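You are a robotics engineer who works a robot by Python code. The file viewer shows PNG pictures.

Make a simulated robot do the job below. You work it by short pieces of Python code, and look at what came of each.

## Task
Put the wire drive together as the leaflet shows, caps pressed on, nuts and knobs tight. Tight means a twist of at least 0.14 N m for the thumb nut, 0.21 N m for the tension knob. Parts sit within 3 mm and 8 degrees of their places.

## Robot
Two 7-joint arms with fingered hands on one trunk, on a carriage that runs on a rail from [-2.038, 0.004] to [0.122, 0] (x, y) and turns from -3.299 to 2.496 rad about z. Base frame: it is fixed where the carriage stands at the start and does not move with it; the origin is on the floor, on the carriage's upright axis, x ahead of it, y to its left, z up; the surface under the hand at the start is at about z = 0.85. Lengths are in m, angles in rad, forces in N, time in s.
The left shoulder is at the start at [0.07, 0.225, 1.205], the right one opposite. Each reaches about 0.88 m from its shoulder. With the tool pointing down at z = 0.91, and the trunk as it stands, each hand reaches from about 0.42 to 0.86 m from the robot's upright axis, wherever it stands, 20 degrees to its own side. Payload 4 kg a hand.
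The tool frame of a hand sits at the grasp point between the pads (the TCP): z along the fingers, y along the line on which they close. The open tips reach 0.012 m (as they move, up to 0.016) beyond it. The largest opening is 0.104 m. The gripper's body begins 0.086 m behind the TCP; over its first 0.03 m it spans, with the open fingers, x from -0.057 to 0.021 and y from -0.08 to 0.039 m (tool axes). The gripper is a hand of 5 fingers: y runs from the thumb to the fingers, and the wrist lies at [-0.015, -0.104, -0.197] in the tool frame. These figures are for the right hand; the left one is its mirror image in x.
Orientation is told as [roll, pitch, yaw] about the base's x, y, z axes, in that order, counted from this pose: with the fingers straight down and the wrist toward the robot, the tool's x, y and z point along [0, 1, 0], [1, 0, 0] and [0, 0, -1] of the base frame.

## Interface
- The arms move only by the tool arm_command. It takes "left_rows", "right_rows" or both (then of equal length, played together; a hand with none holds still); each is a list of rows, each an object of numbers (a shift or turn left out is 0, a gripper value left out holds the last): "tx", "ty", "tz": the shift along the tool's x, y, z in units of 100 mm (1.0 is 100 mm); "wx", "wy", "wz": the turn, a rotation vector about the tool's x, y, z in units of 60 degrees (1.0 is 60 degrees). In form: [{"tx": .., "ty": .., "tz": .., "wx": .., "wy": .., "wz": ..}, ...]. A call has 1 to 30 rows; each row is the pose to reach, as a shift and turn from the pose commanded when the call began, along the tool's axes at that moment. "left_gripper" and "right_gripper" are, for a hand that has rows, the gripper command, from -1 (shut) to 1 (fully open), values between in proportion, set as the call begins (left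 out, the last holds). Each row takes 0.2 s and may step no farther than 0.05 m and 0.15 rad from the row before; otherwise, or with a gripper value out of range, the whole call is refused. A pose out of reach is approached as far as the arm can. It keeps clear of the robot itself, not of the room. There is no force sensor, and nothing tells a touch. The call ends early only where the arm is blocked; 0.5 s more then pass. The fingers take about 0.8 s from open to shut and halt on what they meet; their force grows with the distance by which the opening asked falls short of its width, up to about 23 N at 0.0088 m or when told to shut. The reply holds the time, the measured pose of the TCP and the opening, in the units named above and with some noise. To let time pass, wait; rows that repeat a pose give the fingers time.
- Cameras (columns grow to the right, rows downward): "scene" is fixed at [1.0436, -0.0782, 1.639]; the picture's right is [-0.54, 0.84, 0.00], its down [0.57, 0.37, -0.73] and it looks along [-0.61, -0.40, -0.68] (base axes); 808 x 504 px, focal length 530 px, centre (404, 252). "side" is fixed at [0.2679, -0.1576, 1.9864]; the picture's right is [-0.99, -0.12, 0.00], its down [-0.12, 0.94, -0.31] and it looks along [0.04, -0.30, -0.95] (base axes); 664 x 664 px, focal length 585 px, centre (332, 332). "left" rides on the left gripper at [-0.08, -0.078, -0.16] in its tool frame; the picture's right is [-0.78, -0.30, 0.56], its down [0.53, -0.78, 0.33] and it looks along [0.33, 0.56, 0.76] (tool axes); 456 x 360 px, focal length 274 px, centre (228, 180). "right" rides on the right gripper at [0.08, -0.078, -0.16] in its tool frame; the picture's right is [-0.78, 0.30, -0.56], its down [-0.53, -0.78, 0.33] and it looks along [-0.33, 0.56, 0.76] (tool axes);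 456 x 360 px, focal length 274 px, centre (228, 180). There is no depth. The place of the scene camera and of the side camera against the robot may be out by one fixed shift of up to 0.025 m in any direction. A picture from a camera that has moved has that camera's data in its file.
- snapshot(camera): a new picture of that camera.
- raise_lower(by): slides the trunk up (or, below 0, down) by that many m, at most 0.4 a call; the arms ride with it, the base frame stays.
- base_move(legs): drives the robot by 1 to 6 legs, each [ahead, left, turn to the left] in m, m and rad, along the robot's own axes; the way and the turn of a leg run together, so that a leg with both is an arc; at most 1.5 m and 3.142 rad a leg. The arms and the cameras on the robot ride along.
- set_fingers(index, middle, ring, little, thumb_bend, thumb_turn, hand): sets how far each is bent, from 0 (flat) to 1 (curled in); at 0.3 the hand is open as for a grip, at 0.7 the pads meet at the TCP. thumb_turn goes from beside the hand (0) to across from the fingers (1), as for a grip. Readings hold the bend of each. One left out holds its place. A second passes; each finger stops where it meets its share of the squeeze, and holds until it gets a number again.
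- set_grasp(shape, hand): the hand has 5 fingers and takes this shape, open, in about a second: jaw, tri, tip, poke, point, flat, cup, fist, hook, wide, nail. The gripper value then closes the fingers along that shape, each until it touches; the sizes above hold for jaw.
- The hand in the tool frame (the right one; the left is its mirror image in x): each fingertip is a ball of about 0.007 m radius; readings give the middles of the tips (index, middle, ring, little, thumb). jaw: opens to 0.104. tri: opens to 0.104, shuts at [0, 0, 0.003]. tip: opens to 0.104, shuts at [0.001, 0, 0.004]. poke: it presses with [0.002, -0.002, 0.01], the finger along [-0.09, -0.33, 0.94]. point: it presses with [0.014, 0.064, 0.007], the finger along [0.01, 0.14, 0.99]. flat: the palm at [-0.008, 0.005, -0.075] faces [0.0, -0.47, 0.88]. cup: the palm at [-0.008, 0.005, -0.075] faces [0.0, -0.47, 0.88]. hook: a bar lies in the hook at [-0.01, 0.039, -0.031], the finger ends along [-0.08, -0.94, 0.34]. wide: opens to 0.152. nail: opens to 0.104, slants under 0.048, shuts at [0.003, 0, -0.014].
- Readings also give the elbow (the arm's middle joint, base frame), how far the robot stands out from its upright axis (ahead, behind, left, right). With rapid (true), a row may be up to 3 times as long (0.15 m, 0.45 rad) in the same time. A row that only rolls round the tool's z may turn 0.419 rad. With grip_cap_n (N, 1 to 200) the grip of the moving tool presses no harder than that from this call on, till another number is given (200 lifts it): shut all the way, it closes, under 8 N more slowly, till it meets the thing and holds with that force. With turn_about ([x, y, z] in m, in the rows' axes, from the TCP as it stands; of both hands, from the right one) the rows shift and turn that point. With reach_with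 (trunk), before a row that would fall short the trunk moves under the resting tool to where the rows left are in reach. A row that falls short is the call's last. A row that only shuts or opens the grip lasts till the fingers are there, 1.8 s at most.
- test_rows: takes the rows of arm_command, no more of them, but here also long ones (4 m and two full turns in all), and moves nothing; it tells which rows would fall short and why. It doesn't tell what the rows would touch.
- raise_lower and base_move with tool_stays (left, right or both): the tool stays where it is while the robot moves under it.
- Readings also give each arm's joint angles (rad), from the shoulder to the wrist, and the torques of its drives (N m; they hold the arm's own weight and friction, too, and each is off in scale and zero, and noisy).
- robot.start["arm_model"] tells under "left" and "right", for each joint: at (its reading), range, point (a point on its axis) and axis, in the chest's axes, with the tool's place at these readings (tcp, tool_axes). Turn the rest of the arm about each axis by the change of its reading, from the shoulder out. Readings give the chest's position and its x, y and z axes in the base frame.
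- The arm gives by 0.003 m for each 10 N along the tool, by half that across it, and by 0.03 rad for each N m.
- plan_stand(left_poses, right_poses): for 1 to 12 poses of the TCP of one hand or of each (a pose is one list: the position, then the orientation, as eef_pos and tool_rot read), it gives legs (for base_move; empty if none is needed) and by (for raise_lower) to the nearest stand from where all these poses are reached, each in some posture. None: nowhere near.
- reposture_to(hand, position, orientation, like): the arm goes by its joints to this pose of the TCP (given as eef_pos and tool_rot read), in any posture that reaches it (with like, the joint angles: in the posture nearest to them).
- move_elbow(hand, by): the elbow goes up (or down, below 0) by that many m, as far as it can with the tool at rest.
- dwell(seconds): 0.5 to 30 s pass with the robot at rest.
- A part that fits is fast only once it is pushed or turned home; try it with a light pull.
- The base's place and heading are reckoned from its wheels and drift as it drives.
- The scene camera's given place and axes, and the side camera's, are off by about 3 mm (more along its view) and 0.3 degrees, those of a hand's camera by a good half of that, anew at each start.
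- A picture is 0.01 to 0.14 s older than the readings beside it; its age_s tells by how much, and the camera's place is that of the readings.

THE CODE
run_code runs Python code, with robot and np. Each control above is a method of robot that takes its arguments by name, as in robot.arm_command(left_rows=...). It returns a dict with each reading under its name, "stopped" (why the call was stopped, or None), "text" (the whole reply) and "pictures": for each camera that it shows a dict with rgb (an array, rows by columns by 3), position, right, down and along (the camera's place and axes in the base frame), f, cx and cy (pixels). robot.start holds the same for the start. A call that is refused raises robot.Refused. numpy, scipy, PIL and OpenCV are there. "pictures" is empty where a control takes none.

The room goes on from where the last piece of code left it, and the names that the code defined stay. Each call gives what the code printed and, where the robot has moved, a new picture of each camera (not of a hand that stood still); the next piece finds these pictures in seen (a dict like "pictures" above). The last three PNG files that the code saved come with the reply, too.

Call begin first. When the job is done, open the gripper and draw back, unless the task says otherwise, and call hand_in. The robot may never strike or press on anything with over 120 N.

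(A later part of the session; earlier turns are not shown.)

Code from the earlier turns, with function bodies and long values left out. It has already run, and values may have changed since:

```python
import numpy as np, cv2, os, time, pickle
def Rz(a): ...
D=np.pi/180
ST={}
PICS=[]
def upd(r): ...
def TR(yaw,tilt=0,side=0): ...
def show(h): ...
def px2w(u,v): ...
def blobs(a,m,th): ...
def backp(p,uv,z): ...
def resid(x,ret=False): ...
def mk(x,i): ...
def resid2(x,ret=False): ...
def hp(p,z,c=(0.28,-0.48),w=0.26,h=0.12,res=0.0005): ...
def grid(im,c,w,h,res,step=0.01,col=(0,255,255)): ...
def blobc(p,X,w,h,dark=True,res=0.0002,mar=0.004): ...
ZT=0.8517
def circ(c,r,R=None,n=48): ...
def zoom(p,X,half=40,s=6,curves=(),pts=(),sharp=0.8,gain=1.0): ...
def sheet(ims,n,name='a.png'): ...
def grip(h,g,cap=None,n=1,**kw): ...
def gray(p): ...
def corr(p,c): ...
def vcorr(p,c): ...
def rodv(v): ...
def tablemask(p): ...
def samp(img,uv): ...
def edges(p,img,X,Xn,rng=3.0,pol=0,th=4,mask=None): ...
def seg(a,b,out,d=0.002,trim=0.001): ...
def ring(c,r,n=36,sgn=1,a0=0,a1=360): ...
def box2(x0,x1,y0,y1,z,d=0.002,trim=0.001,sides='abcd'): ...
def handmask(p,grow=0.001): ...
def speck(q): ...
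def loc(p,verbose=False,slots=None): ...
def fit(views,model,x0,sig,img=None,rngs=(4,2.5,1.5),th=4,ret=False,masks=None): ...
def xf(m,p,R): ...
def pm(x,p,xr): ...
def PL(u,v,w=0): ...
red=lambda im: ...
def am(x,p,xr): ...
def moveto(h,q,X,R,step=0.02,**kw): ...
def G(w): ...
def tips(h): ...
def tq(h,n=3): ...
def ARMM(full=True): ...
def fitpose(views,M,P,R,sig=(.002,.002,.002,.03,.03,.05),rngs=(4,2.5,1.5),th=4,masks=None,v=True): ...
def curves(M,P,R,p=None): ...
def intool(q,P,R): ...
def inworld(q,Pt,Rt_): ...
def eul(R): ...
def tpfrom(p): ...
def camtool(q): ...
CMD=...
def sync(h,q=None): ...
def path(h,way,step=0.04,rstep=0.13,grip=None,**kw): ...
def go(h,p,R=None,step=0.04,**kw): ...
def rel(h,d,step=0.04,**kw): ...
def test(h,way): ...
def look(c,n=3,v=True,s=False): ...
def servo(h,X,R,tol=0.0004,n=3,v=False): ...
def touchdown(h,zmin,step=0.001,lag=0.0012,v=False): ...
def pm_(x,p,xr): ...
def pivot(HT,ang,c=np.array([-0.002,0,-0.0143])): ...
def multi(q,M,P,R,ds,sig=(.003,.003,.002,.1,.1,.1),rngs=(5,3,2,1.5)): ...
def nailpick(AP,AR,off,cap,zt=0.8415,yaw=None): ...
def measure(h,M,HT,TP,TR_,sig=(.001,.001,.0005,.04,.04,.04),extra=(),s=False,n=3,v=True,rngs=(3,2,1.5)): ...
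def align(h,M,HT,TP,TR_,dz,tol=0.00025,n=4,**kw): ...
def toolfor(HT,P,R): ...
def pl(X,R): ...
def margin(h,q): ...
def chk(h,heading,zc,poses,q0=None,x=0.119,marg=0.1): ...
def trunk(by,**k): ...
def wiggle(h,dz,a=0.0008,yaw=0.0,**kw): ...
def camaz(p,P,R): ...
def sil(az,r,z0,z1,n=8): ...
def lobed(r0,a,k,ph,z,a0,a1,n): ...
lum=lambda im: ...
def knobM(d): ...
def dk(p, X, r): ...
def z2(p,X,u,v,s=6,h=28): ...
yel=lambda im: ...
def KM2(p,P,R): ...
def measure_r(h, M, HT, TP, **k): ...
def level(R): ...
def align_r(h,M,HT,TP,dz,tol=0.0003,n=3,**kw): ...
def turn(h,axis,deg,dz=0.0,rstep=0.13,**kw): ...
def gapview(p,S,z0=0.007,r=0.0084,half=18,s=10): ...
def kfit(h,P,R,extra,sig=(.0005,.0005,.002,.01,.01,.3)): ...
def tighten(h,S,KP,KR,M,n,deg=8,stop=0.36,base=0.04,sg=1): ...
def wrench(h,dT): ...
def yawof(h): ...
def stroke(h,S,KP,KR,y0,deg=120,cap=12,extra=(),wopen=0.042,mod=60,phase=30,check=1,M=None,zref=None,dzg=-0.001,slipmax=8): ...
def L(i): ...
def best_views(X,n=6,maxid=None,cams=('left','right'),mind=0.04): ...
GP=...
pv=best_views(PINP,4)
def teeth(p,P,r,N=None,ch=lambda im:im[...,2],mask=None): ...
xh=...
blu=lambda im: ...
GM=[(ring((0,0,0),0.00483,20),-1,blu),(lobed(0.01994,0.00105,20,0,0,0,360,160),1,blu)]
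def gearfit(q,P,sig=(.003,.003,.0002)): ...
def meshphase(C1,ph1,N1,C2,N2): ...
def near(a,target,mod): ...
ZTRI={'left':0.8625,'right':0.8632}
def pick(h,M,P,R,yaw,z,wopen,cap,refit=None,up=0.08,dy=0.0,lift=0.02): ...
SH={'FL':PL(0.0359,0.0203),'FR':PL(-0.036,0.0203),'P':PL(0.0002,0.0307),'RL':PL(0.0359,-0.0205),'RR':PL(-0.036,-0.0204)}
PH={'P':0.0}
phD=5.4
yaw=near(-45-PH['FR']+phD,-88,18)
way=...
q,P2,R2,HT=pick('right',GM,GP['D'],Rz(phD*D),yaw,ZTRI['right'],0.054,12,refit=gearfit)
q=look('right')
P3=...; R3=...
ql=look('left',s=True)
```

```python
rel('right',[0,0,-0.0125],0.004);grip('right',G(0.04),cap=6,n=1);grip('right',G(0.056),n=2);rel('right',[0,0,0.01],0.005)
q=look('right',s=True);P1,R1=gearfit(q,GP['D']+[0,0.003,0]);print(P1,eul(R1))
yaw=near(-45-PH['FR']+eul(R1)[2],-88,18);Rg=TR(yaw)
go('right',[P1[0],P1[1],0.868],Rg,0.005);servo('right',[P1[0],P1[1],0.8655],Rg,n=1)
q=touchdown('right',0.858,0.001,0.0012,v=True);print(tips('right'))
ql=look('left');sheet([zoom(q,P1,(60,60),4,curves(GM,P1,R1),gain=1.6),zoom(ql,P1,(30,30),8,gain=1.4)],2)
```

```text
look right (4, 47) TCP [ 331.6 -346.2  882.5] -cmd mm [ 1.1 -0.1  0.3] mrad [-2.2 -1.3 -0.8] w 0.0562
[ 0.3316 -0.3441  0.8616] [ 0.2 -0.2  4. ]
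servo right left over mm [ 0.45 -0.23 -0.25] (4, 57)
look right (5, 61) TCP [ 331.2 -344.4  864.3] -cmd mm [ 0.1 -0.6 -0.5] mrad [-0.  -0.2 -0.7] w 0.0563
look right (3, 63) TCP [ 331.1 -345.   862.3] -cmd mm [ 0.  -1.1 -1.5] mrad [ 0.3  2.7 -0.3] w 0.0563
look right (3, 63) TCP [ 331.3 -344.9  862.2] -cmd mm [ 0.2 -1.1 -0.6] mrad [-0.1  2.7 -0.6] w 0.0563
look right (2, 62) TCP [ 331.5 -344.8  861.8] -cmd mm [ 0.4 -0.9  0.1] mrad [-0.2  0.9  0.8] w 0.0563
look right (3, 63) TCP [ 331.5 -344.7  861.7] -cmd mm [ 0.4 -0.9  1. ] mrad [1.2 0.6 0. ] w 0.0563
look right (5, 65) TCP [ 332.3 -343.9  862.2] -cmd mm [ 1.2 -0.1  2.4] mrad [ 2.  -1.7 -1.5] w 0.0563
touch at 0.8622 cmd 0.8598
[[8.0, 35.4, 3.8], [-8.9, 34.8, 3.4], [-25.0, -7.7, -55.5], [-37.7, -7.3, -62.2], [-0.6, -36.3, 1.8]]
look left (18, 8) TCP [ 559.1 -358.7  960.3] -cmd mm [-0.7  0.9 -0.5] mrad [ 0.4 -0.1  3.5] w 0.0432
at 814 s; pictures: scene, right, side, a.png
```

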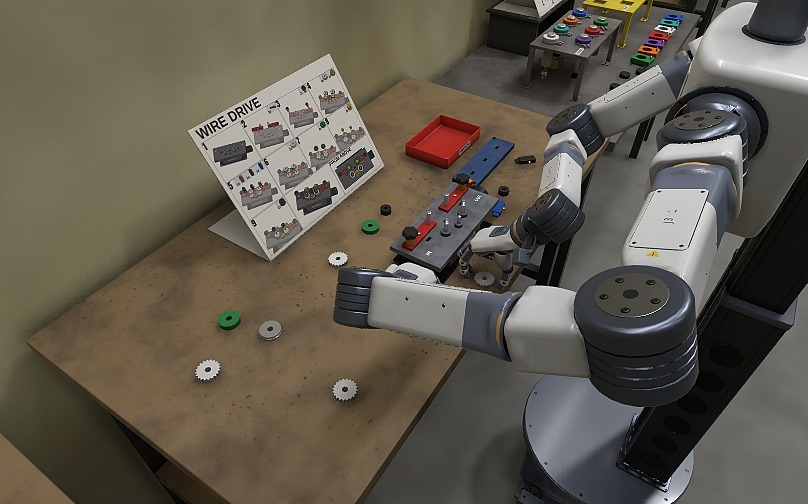

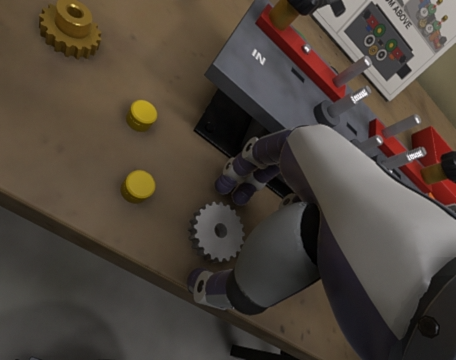

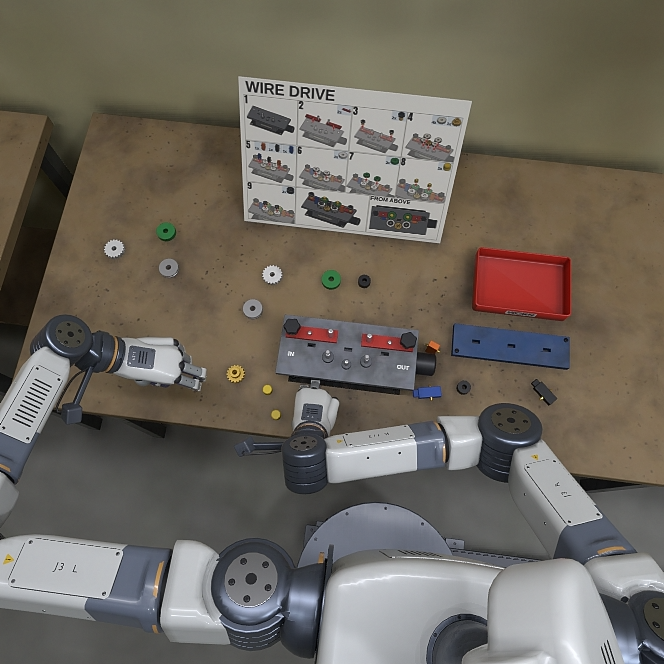

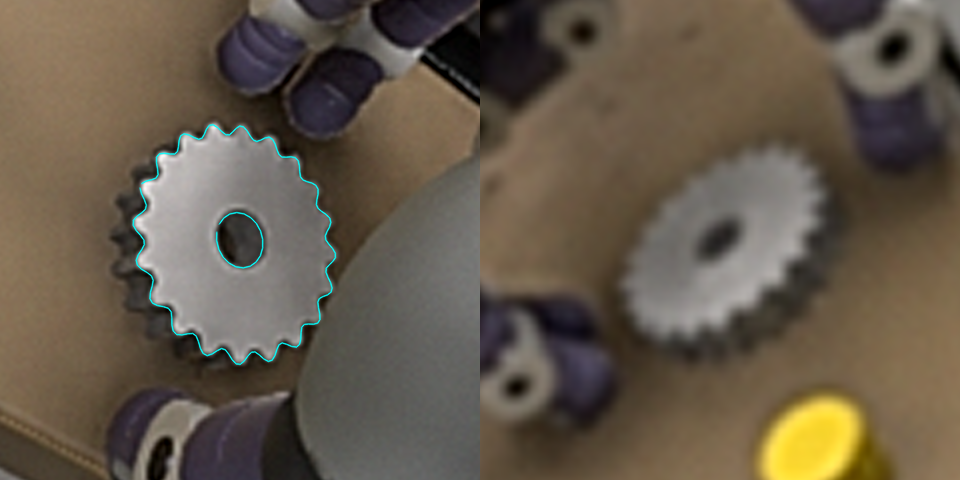

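```python
Rg=TR(yaw,-1.5);go('right',[P1[0],P1[1],0.8625],Rg,0.003);grip('right',G(0.046),cap=6,n=2);go('right',[P1[0],P1[1],0.8609],Rg,0.003)
q=look('right');print(tips('right'))
grip('right',-1,cap=6,n=4);print(tips('right'),ST['right_gripper_width'])
qg=look('right');P1,R1=fitpose(qg,GM,P1,R1,sig=(.002,.002,.0002,.01,.01,.06),rngs=(4,2,1.3));HT=intool(qg,P1,R1);print(HT[0])
rel('right',[0,0,0.01],0.003)
for i in range(2):
    q,P2,R2,HT=measure_r('right',GM,HT,P1,sig=(.001,.001,.001,.05,.05,.04),rngs=(3,1.5,1.2));print(tips('right'),ST['right_gripper_width']);upd(robot.dwell(seconds=2))
ql=look('left');sheet([zoom(q,P2,(60,60),4,curves(GM,P2,R2),gain=1.6),zoom(ql,P2,(30,30),8,gain=1.4)],2)
```

```text
look right (5, 58) TCP [ 331.5 -345.1  863.4] -cmd mm [-0.  -1.   2.5] mrad [ 7.5 -2.8  1.3] w 0.0463
[[9.5, 29.1, 3.6], [-9.8, 30.3, 4.3], [-25.0, -7.7, -55.5], [-35.2, -8.4, -62.1], [-0.2, -32.1, 3.2]]
[[10.0, 18.3, 4.4], [-8.4, 20.2, 3.4], [-25.3, -6.5, -63.5], [-36.0, -7.0, -69.8], [-1.7, -29.1, 3.1]] 0.0317
look right (0, 58) TCP [ 331.3 -344.2  862.7] -cmd mm [-0.2 -0.1  1.8] mrad [12.3  1.3  1.8] w 0.0317
 fit n 32 med px 0.28 d mm [-1.73  1.27  0.01] deg [-0.4  0.1 -8.6] sd [0.12 0.12 0.2 ] [0.4 0.4 0.3]
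[-0.0014 -0.0014  0.0011]
part-target mm [1.3  0.3  6.02] tilt [-5.6 -3.9] turn -7.1 | in tool [-0.6 -1.9  1.8] | tcp-cmd [ 0.2 -0.3 -1.4] n 38 med 0.29 (4, 46)
[[8.6, 20.3, 4.4], [-8.2, 20.0, 3.5], [-24.7, -5.2, -63.2], [-36.6, -6.8, -69.2], [-0.1, -27.6, 3.3]] 0.0313
part-target mm [1.31 0.87 5.99] tilt [0.8 0.1] turn -13.1 | in tool [-0.8 -2.3  1.8] | tcp-cmd [ 0.5 -0.1 -1.5] n 76 med 0.13 (5, 46)
[[8.6, 20.3, 4.4], [-8.2, 20.0, 3.5], [-24.7, -5.2, -63.2], [-36.9, -7.0, -67.8], [-0.6, -27.6, 2.4]] 0.0314
look left (18, 20) TCP [ 559.3 -358.9  960.5] -cmd mm [-0.5  0.7 -0.3] mrad [ 1.5 -0.2  2.6] w 0.0432
at 824 s; pictures: scene, right, side, a.png
```

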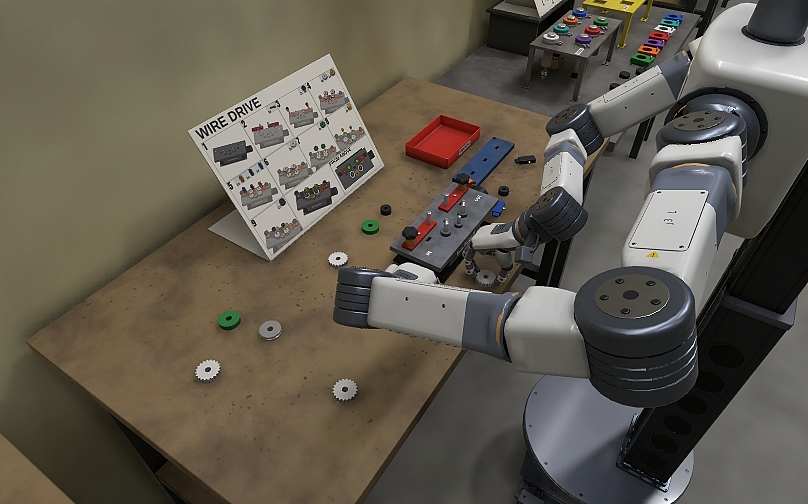

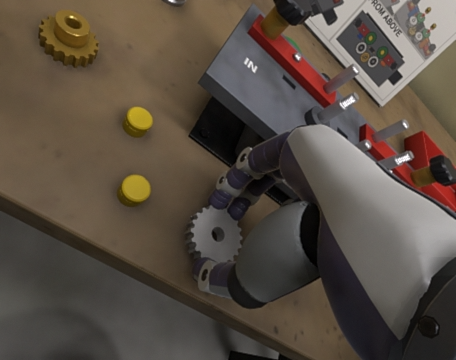

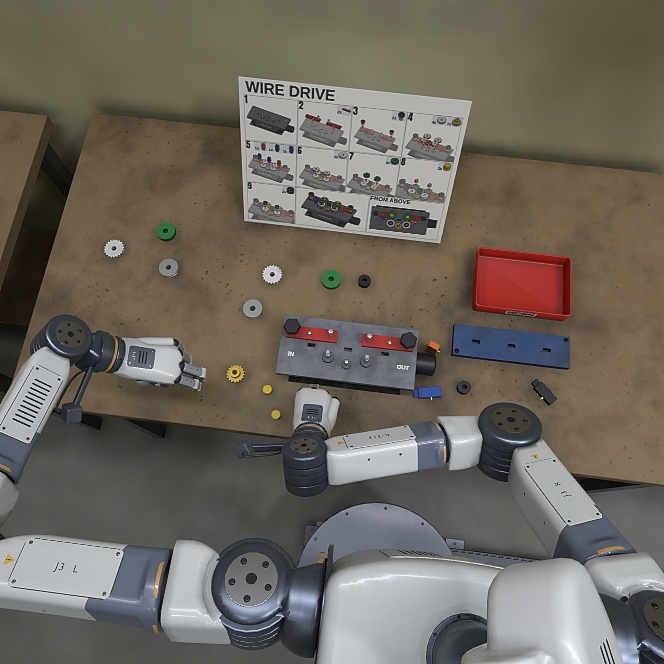

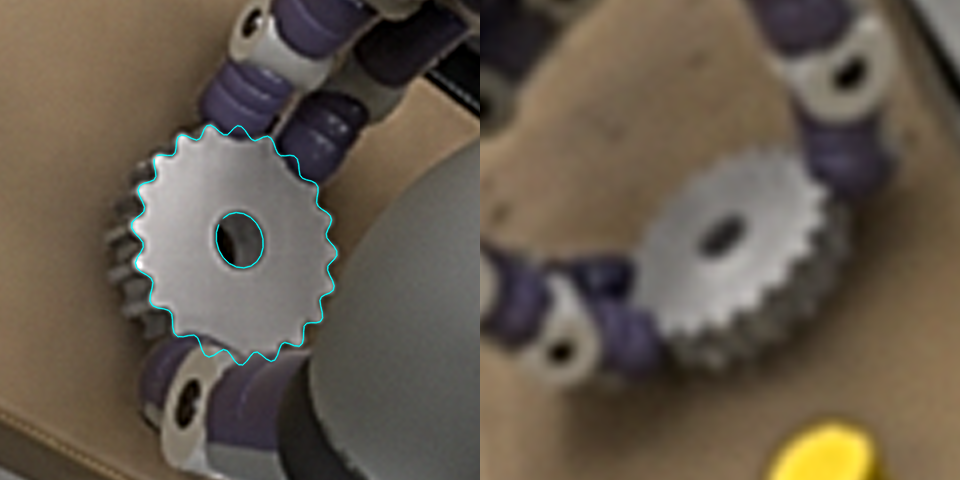

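```python
lib=r'''
def carry(h,HT,TP,ang,yaw,mod,dz,zsafe=0.985,step=0.014):
    """bring the held part above TP (+dz), its angle = ang (mod), tool yaw near yaw"""
    p_,R_=CMD[h];cur=eul(R_@HT[1])[2]-yawof(h)
    a=near(ang,yaw+cur,mod) if mod else yaw+cur
    Rp=Rz(a*D);Xt,Rt=toolfor(HT,TP+[0,0,dz],Rp);zs=max(zsafe,Xt[2]+0.005)
    path(h,[(p_+[0,0,0.008],R_,0.004),([p_[0],p_[1],zs],R_,0.012),([Xt[0],Xt[1],zs],Rt,step),(Xt,Rt,0.007)],rstep=0.09)
    return Rp
def lower(h,M,HT,TP,steps,a=0.0005,lagmax=0.0015,yaw=0,**kw):
    for dz in steps:
        if dz<0: rel(h,[0,0,dz],0.002)
        else: wiggle(h,dz,a,yaw)
        q,P,R,HT=measure_r(h,M,HT,TP,n=2,**kw)
        if camtool(q)[0][2]-CMD[h][0][2]>lagmax or np.linalg.norm(R[:2,2])>5*D:break
    return q,P,R,HT
'''
open('lib14.py','w').write(lib);exec(lib)
go('left',(0.62,-0.45,1.0),TR(-140),0.03)
sync('right',q)
GT=SH['FR']+[0,0,0.018]
Rp=carry('right',HT,GT,PH['FR'],-45,18,0.037)
gk=dict(sig=(.001,.001,.0004,.03,.03,.04),rngs=(2.5,1.5,1.2))
q,P2,R2,HT=align('right',GM,HT,GT,Rp,0.034,tol=0.0004,n=3,**gk);show('right')
sheet([zoom(q,P2,(80,70),4,curves(GM,P2,R2),gain=1.3)],1)
```

```text
part-target mm [-0.4   0.06 39.2 ] deg [ 0.1  0.3 -2. ] | slip [ 0.2 -0.4 -0.2] | tcp-cmd [0. 0. 0.] n 75 med 0.14 (41, 87)
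part-target mm [ 0.32 -0.18 33.33] deg [-0.4 -0.1  1.1] | slip [ 0.  -0.2 -0.1] | tcp-cmd [0. 0. 0.] n 77 med 0.15 (39, 81)
part-target mm [-0.1  -0.08 34.36] deg [-0.2  0.3  0.2] | slip [ 0.  -0.2 -0.2] | tcp-cmd [0. 0. 0.] n 75 med 0.14 (43, 83)
right [ 0.2384 -0.4509  0.9681] [  1.1  -1.2 -44.8] w 0.0312 q [1.279, 0.25, -1.546, 1.899, 0.775, -1.173, 0.942] elbow [-0.1731, -0.3892, 1.1532]
at 832 s; pictures: scene, right, left, side, a.png
```

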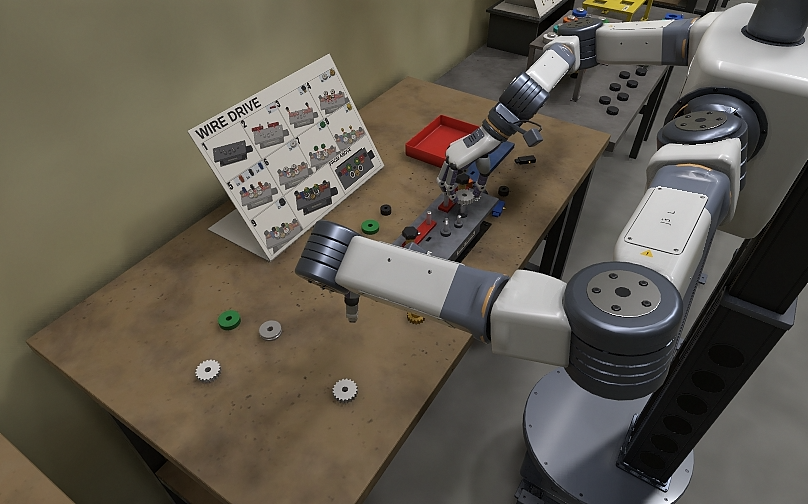

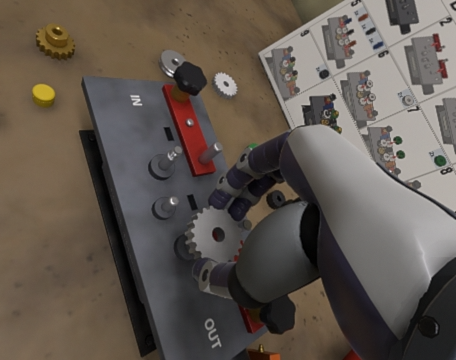

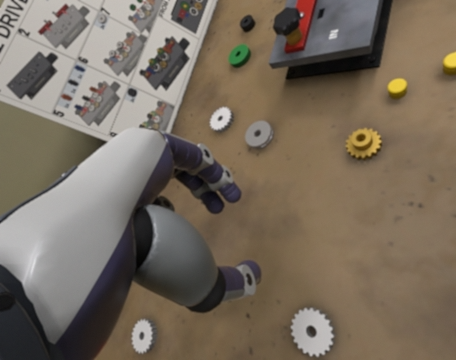

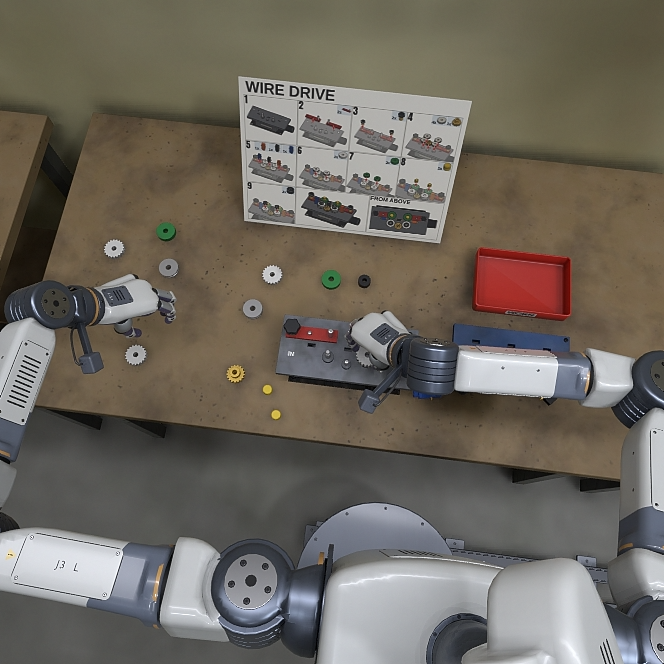

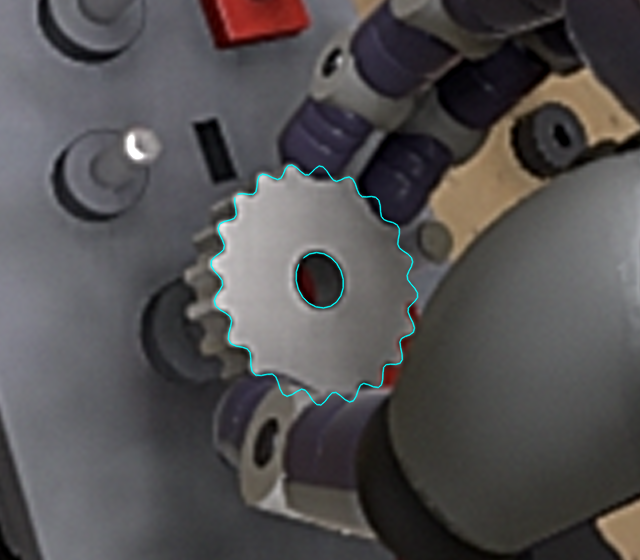

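```python
q,P2,R2,HT=lower('right',GM,HT,GT,[-0.005,0.004,0.004,0.005,0.005,0.005,0.004,0.002,0.001,0.001],**gk)
sheet([zoom(q,P2,(80,70),4,curves(GM,P2,R2),gain=1.3)],1)
```

```text
part-target mm [ 0.08  0.1  29.24] tilt [0.5 0.1] turn 29.3 | in tool [-0.8 -2.6  1.4] | tcp-cmd [ 0.2  0.  -0.3] n 75 med 0.15 (43, 83)
part-target mm [ 0.05 -0.12 25.79] tilt [0.4 0. ] turn 29.4 | in tool [-0.7 -2.7  1.3] | tcp-cmd [ 0.2 -0.3  0.1] n 76 med 0.15 (39, 83)
part-target mm [-0.05  0.35 21.23] tilt [ 0.7 -0. ] turn 29.3 | in tool [-0.6 -2.8  1.1] | tcp-cmd [ 0.1  0.1 -0.6] n 75 med 0.16 (39, 79)
part-target mm [ 0.3   0.16 16.5 ] tilt [ 0.3 -0.3] turn 29.6 | in tool [-0.6 -2.8  1.2] | tcp-cmd [ 0.4 -0.1 -0.3] n 72 med 0.13 (36, 76)
part-target mm [-0.26  0.61 11.45] tilt [ 0.7 -0.7] turn 29.4 | in tool [-0.6 -2.9  0.9] | tcp-cmd [-0.1  0.2 -0.6] n 67 med 0.12 (29, 74)
part-target mm [ 0.32 -0.22  6.59] tilt [ 0.3 -0.3] turn 29.6 | in tool [-0.6 -2.8  0.9] | tcp-cmd [ 0.4 -0.5 -0.4] n 69 med 0.12 (26, 72)
part-target mm [0.22 0.14 2.81] tilt [0.3 0.1] turn 29.8 | in tool [-0.6 -2.7  1.1] | tcp-cmd [ 0.3 -0.1 -0.1] n 67 med 0.13 (28, 60)
part-target mm [-0.4  -0.36  0.27] tilt [-0.2  0.3] turn 29.8 | in tool [-0.5 -2.5  1.3] | tcp-cmd [-0.5 -0.5 -0.4] n 68 med 0.10 (25, 60)
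part-target mm [ 0.45 -0.33 -0.37] tilt [0.3 0.5] turn 30.0 | in tool [-0.7 -2.3  1.3] | tcp-cmd [ 0.3 -0.2 -0.1] n 68 med 0.10 (27, 60)
part-target mm [ 0.28  0.08 -0.28] tilt [0.6 0.1] turn 29.7 | in tool [-0.6 -2.3  1.3] | tcp-cmd [0.  0.2 1. ] n 67 med 0.10 (27, 60)
at 844 s; pictures: scene, right, side, a.png
```

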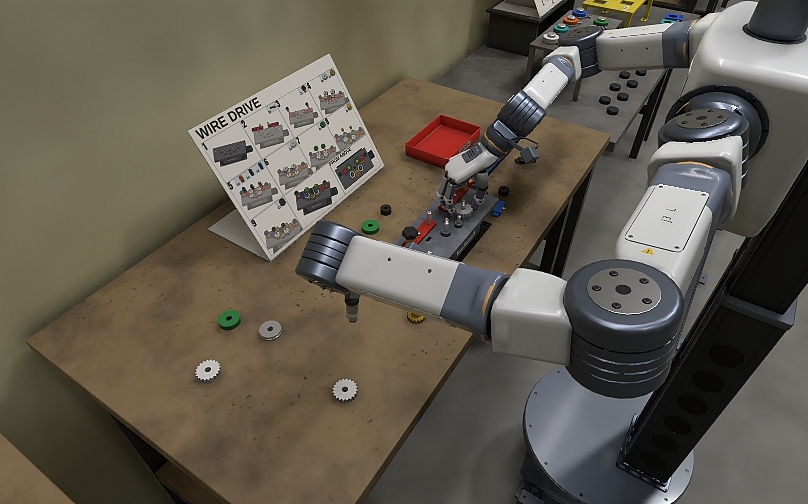

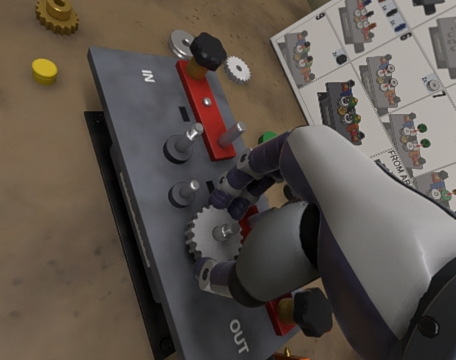

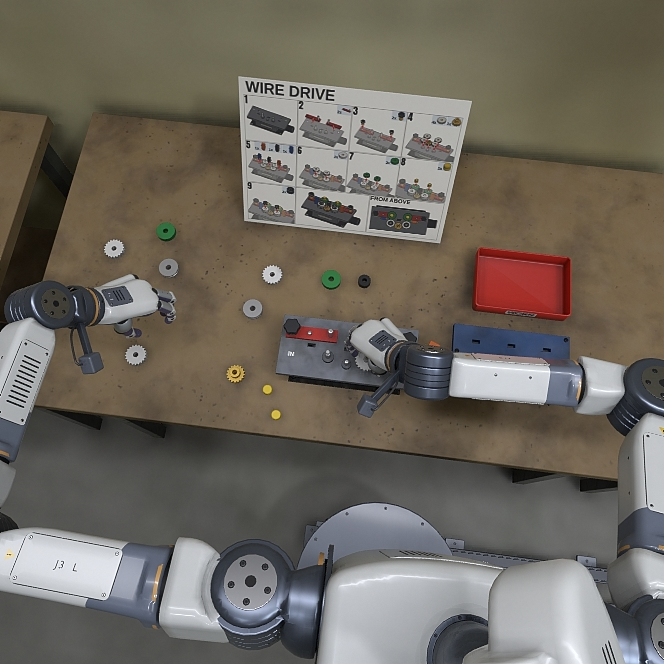

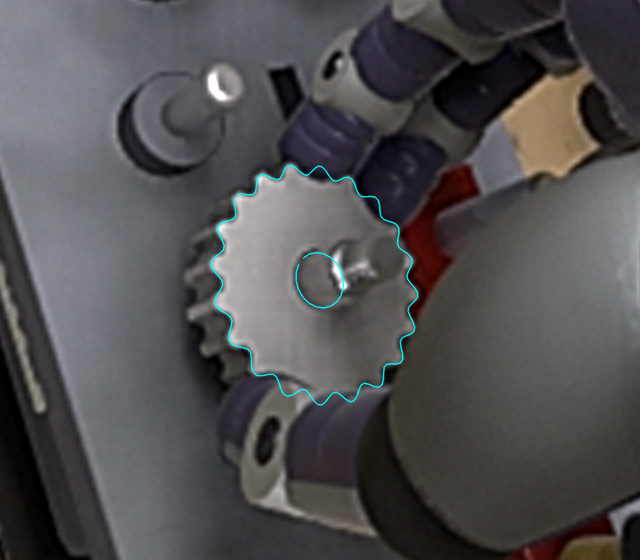

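```python
lib=r'''
def pick(h,M,P,R,yaw,wopen,cap,refit=None,up=0.08,z=0.8618,lift=0.012,dy=0.0,v=True):
    Rg=TR(yaw);Xg=np.array([P[0],P[1],z])-Rg@[0,dy,0]
    go(h,Xg+[0,0,up],Rg,grip=G(wopen));go(h,Xg+[0,0,0.03],Rg,0.015)
    q=look(h,2,False,True)
    if refit: P,R=refit(q,P);Xg=np.array([P[0],P[1],z])-Rg@[0,dy,0]
    go(h,Xg+[0,0,0.003],Rg,0.01);q=look(h,2,False,True);go(h,Xg-[0,0,0.0003],Rg,0.003);q=look(h,2,v)
    e=Xg-camtool(q)[0]
    if np.abs(e[:2]).max()>0.001 or e[2]<-0.0005: rel(h,[*np.clip(e[:2],-.002,.002),max(min(e[2],0),-0.001)]);q=look(h,2,v)
    grip(h,-1,cap=min(cap,6),n=4)
    if cap>6:grip(h,-1,cap=cap,n=2)
    print([tips(h)[i] for i in(0,1,4)],ST[h+'_gripper_width'])
    qg=look(h,3,False)
    P1,R1=multi(qg,M,P,level(R),[(0,0,0,0,0,a) for a in(0,-6,6)],sig=(.002,.002,.0002,.01,.01,.06),rngs=(4,2,1.3));HT=intool(qg,P1,R1)
    rel(h,[0,0,lift],0.003)
    q=look(h,2,False,True);P2,R2=inworld(q,*HT)
    P2,R2=multi(q,M,P2,R2,[(0,0,0,0,0,a) for a in(0,-6,6)],sig=(.001,.001,.0006,.03,.03,.06),rngs=(3,2,1.3));HT=intool(q,P2,R2)
    print('in tool',np.round(HT[0]*1e3,1),'tilt',np.round(R2[:2,2]/D,1),[tips(h)[i] for i in(0,1,4)],ST[h+'_gripper_width'])
    return q,P2,R2,HT
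def release(h,w,up=0.05,cap=6):
    grip(h,G(w),cap=cap,n=3);rel(h,[0,0,0.012],0.004);rel(h,[0,0,up-0.012],0.012)
'''
open('lib15.py','w').write(lib);exec(lib)
rel('right',[0,0,0.001]);release('right',0.046,0.06)
q=look('right',s=True);GFR=gearfit(q,GT,(.0005,.0005,.002));print('FR',np.round((GFR[0]-SH['FR'])*1e3,1),eul(GFR[1]))
go('right',(0.05,-0.47,1.03),TR(-30),0.03)
HOLD='left';sync('left',look('left',v=False))
go('left',(0.50,-0.58,1.0),TR(-110))
q,P2,R2,HT=pick('left',GM,GP['C'],Rz(2.3*D),-110,0.048,6,refit=gearfit)
sheet([zoom(q,P2,(60,60),4,curves(GM,P2,R2))],1)
```

```text
look right (43, 92) TCP [ 238.5 -452.7  992.9] -cmd mm [ 0.4 -0.8  0.1] mrad [-0.6 -0.1 -3.6] w 0.046
FR [ 0.3  0.2 17.5] [-0.1  0.1 -6.1]
look left (5, 1) TCP [ 445.9 -627.7  862.4] -cmd mm [-0.5 -0.2  0.9] mrad [ 2.5 -2.1  5.2] w 0.0482
look left (5, 1) TCP [ 446.4 -627.3  861.6] -cmd mm [-0.4 -0.   0.6] mrad [ 0.4 -3.1  5.4] w 0.0482
[[-9.4, 23.1, 4.3], [8.6, 22.2, 3.2], [-0.2, -25.3, 3.7]] 0.0337
multi n 72 med 0.10 [ 0.4465 -0.6268  0.8619] [ 0.3 -0.   2.4]
multi n 73 med 0.10 [ 0.4465 -0.6271  0.8735] [0.6 0.  2. ]
in tool [-0.2 -0.4 -0.4] tilt [ 0.  -0.6] [[-9.4, 23.1, 4.3], [8.6, 22.2, 3.2], [-0.2, -25.3, 3.7]] 0.0328
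at 859 s; pictures: scene, right, left, side, a.png
```

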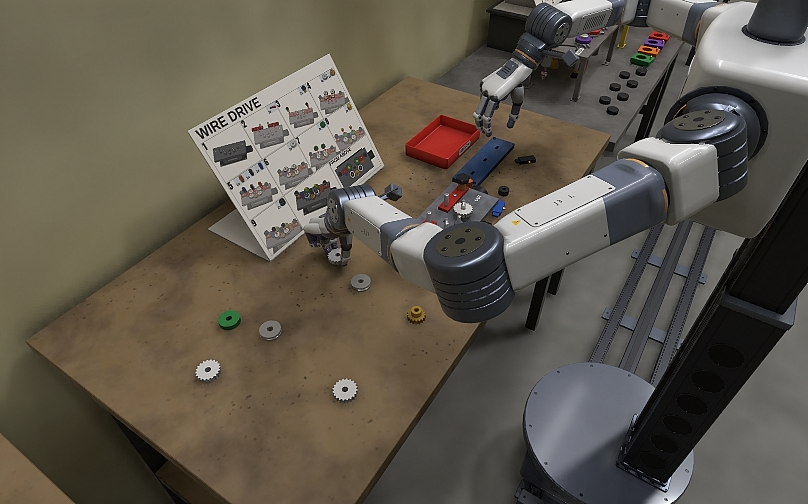

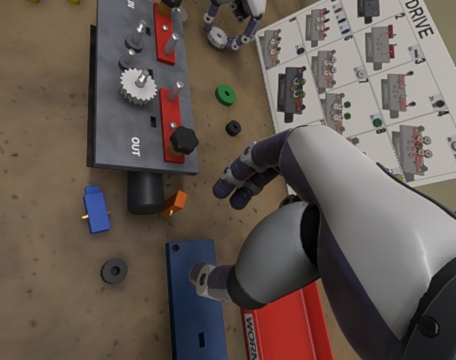

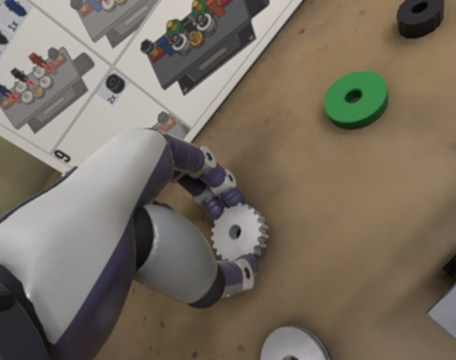

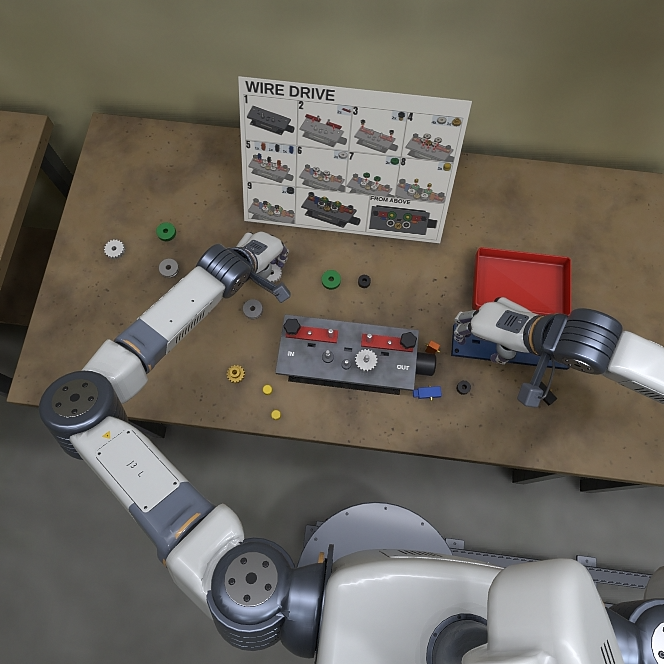

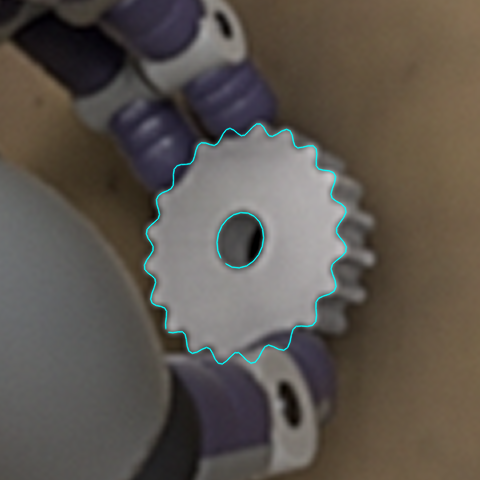

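```python
GT=SH['FL']+[0,0,0.0176]
Rp=carry('left',HT,GT,PH['FL'],-137,18,0.037)
q,P2,R2,HT=align('left',GM,HT,GT,Rp,0.034,tol=0.0004,n=3,**gk);show('left')
if fit.info['n']>50 and np.linalg.norm((P2-GT)[:2])<0.0008:
    q,P2,R2,HT=lower('left',GM,HT,GT,[-0.005,0.005,0.006,0.006,0.006,0.004,0.002,0.001,0.001],lagmax=0.001,**gk)
sheet([zoom(q,P2,(80,70),4,curves(GM,P2,R2),gain=1.1)],1)
```

```text
part-target mm [ 0.76  0.35 36.37] deg [ 0.3 -0.  -0.2] | slip [-0.1 -0.  -0. ] | tcp-cmd [0. 0. 0.] n 72 med 0.10 (16, 80)
part-target mm [ 0.52  0.46 34.01] deg [ 0.1  0.4 -0.3] | slip [-0.1 -0.1 -0. ] | tcp-cmd [0. 0. 0.] n 72 med 0.10 (14, 79)
part-target mm [ 0.01 -0.52 33.88] deg [-0.1 -0.1  0.2] | slip [-0.1 -0.  -0. ] | tcp-cmd [0. 0. 0.] n 72 med 0.09 (15, 79)
part-target mm [ 0.01 -0.55 33.95] deg [-0.1 -0.3  0.3] | slip [-0.1 -0.1 -0.1] | tcp-cmd [0. 0. 0.] n 72 med 0.09 (15, 80)
left [ 0.3067 -0.452   0.9638] [   0.9   -0.5 -132.6] w 0.0328 q [1.232, 1.201, -1.515, 2.231, 1.045, -0.831, 0.417] elbow [0.6523, -0.2051, 1.2058]
part-target mm [-0.46  0.92 29.12] tilt [-0.4 -0.3] turn -20.9 | in tool [-0.4 -0.5 -0.5] | tcp-cmd [-0.5  1.4  0.1] n 72 med 0.11 (13, 79)
part-target mm [-0.27  0.9  24.61] tilt [-0.2 -0.1] turn -21.0 | in tool [-0.4 -0.6 -0.6] | tcp-cmd [-0.3  1.3  0.5] n 72 med 0.12 (11, 78)
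part-target mm [-0.55  0.79 18.71] tilt [-1.5  1.7] turn -20.4 | in tool [-0.1 -1.  -0.7] | tcp-cmd [-1.1  1.   0.5] n 69 med 0.10 (10, 71)
part-target mm [ 0.5   0.76 13.58] tilt [-1.3  0.5] turn -22.1 | in tool [ 0.4 -0.7 -1. ] | tcp-cmd [-0.2  1.6  1.1] n 62 med 0.08 (12, 68)
at 872 s; pictures: scene, left, side, a.png
```

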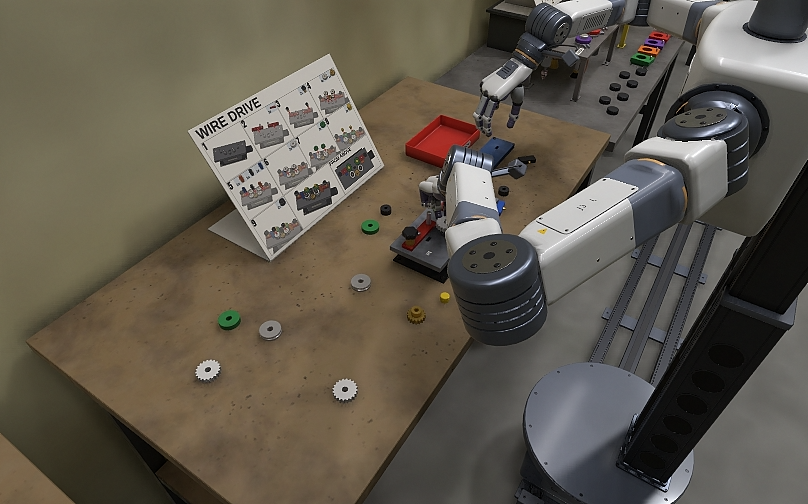

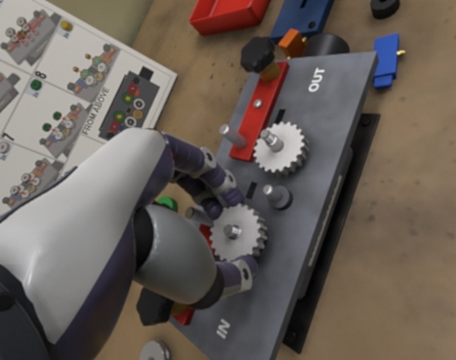

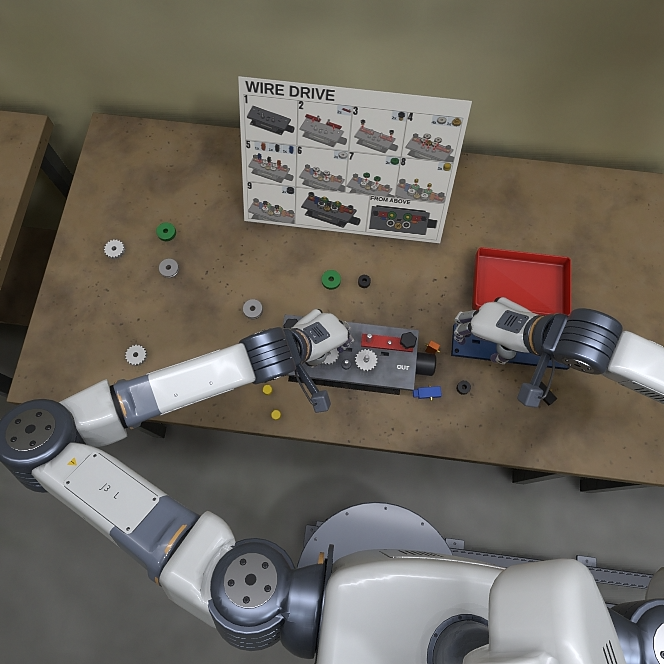

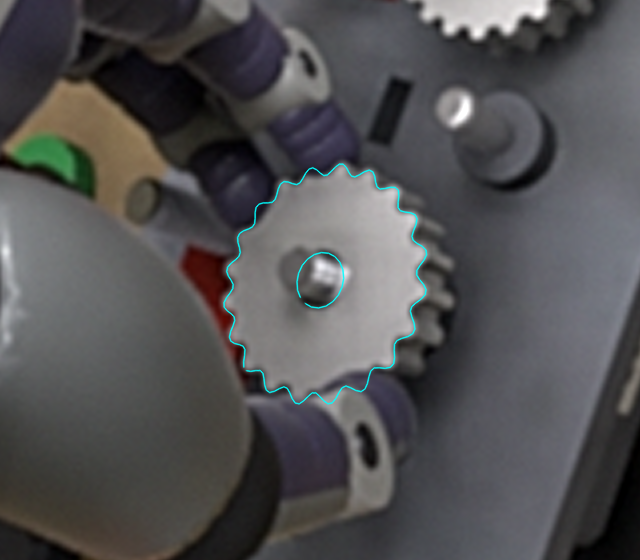

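```python
rel('left',[0,-0.0009,0])
q,P2,R2,HT=lower('left',GM,HT,GT,[0.004,0.004,0.003,0.002,0.001],lagmax=0.0018,**gk)
if abs(P2[2]-GT[2])<0.0015:
    release('left',0.046,0.06)
    q=look('left',s=True);GFL=gearfit(q,GT,(.0005,.0005,.002));print('FL',np.round((GFL[0]-SH['FL'])*1e3,1),eul(GFL[1]),PH)
    GFR=gearfit(q,GFR[0],(.0005,.0005,.002));print('FR',np.round((GFR[0]-SH['FR'])*1e3,1),eul(GFR[1]))
```

```text
part-target mm [-0.14  0.32  8.87] tilt [ 0.5 -0.2] turn -22.2 | in tool [-0.3 -0.9 -0.5] | tcp-cmd [-0.5  1.5  0.9] n 65 med 0.10 (10, 64)
part-target mm [-0.27  0.37  4.29] tilt [-1.  1.] turn -22.8 | in tool [-0.5 -1.1 -0.3] | tcp-cmd [-0.6  1.3  0.5] n 64 med 0.08 (11, 62)
part-target mm [-0.48 -0.07  2.34] tilt [-1.3  1.3] turn -21.2 | in tool [-0.5 -0.8 -0.3] | tcp-cmd [-0.6  1.   1.5] n 65 med 0.12 (11, 61)
part-target mm [-0.58 -0.4   0.37] tilt [0.2 1.2] turn -22.0 | in tool [-0.  -0.4 -0.2] | tcp-cmd [-0.8  1.3  1.7] n 55 med 0.07 (10, 61)
part-target mm [-0.48  0.31 -0.08] tilt [ 1.1 -3.4] turn -21.3 | in tool [-0.6 -1.1 -0. ] | tcp-cmd [-0.8  1.1  2.4] n 59 med 0.10 (11, 61)
look left (20, 84) TCP [ 307.3 -450.   988.4] -cmd mm [-0.4  2.7 -0.5] mrad [ 0.5  0.4 -1.3] w 0.0468
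FL [-0.3  0.4 18.9] [-0.2 -0.1 -3.4] {'P': 0.0, 'FL': np.float64(14.709433992566545), 'FR': np.float64(11.410215215289412)}
FR [ 0.8  1.2 19.5] [-0.3  0.1 -6. ]
at 883 s; pictures: scene, left, side
```

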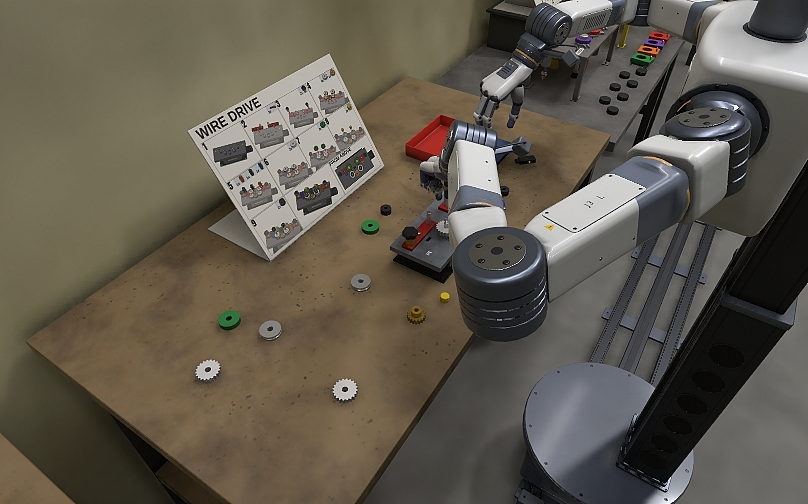

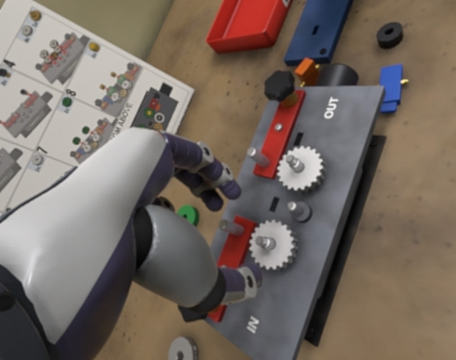

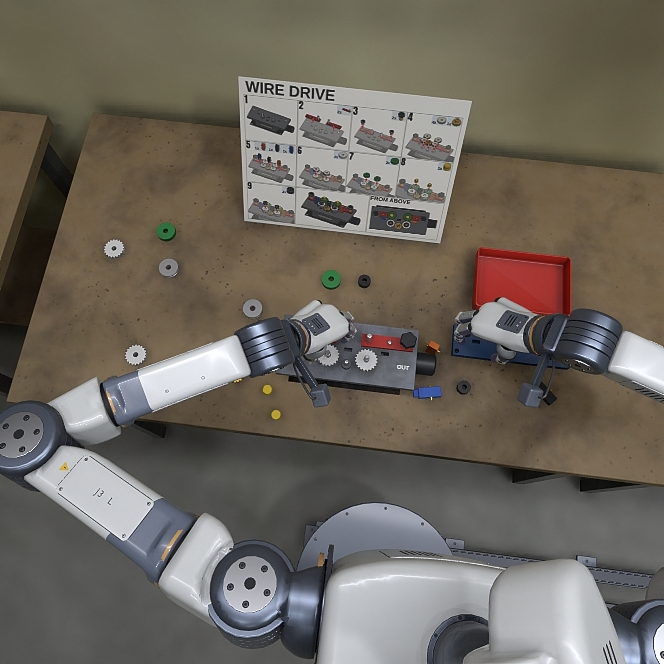

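```python
gold=lambda im:(im[...,0]+im[...,1])/2-im[...,2]
PN0=xh[:3].copy()
def pmod(x,p,xr):
    return [(xf(lobed(x[0],x[1],17,x[2],-x[3],0,360,136),PN0,np.eye(3)),1,gold)]
xpn=fit(pv[:2]+[q for q in [L(PICS[-1]['id'])][:0]],pmod,[0.017,0.001,-10.3*D,0.0124],[.001,.001,.05,.0005],rngs=(2,1.5));print(xpn*1e3,fit.info['med'])
def PM(p,P,R):
    az,inc=camaz(p,P,R)
    hid=np.tan(inc)*xpn[3]+0.00975-0.017   # hub hides the far teeth if positive
    w=55 if hid>-0.002 else 0
    return [(ring((0,0,0),0.0049,20),-1,lambda im:im[...,0]),(lobed(xpn[0],xpn[1],17,0,-xpn[3],az+180+w,az+540-w,120),1,gold)]
def pinfit(q,P,ph=-10.3):
    return fitpose(q,PM,P,Rz(ph*D),sig=(.002,.002,.0002,.003,.003,.05),rngs=(3,1.5,1.2),v=True)
go('left',(0.47,-0.43,1.0),TR(-100))
q,P2,R2,HT=pick('left',PM,PN0,Rz(-10.3*D),-100,0.030,7,refit=pinfit,z=ZT+0.0213)
sheet([zoom(q,P2,(60,60),4,curves(PM,P2,R2,q))],1)
```

```text
[  16.849     1.0806 -182.1072   12.6167] 0.11840985921227128
 fit n 109 med px 0.22 d mm [-0.09  0.29  0.21] deg [ 0.1  0.  -0.3] sd [0.07 0.08 0.19] [0.2 0.2 0.2]
look left (8, 4) TCP [ 484.8 -410.   872.8] -cmd mm [-0.5  0.1  0.1] mrad [2.2 2.2 1.3] w 0.0292
[[-8.7, 12.7, 4.0], [9.3, 12.7, 4.4], [-0.6, -15.3, 3.2]] 0.0115
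multi n 49 med 0.14 [ 0.4854 -0.411   0.8745] [-0.1  0.7 -6.9]
multi n 27 med 0.12 [ 0.485  -0.4103  0.8865] [-0.2  2.  -8.3]
in tool [ 0.4  0.7 -2.1] tilt [ 2.  -0.1] [[-8.7, 12.7, 4.0], [9.3, 12.7, 4.4], [-0.6, -15.3, 3.2]] 0.0114
at 893 s; pictures: scene, left, side, a.png
```

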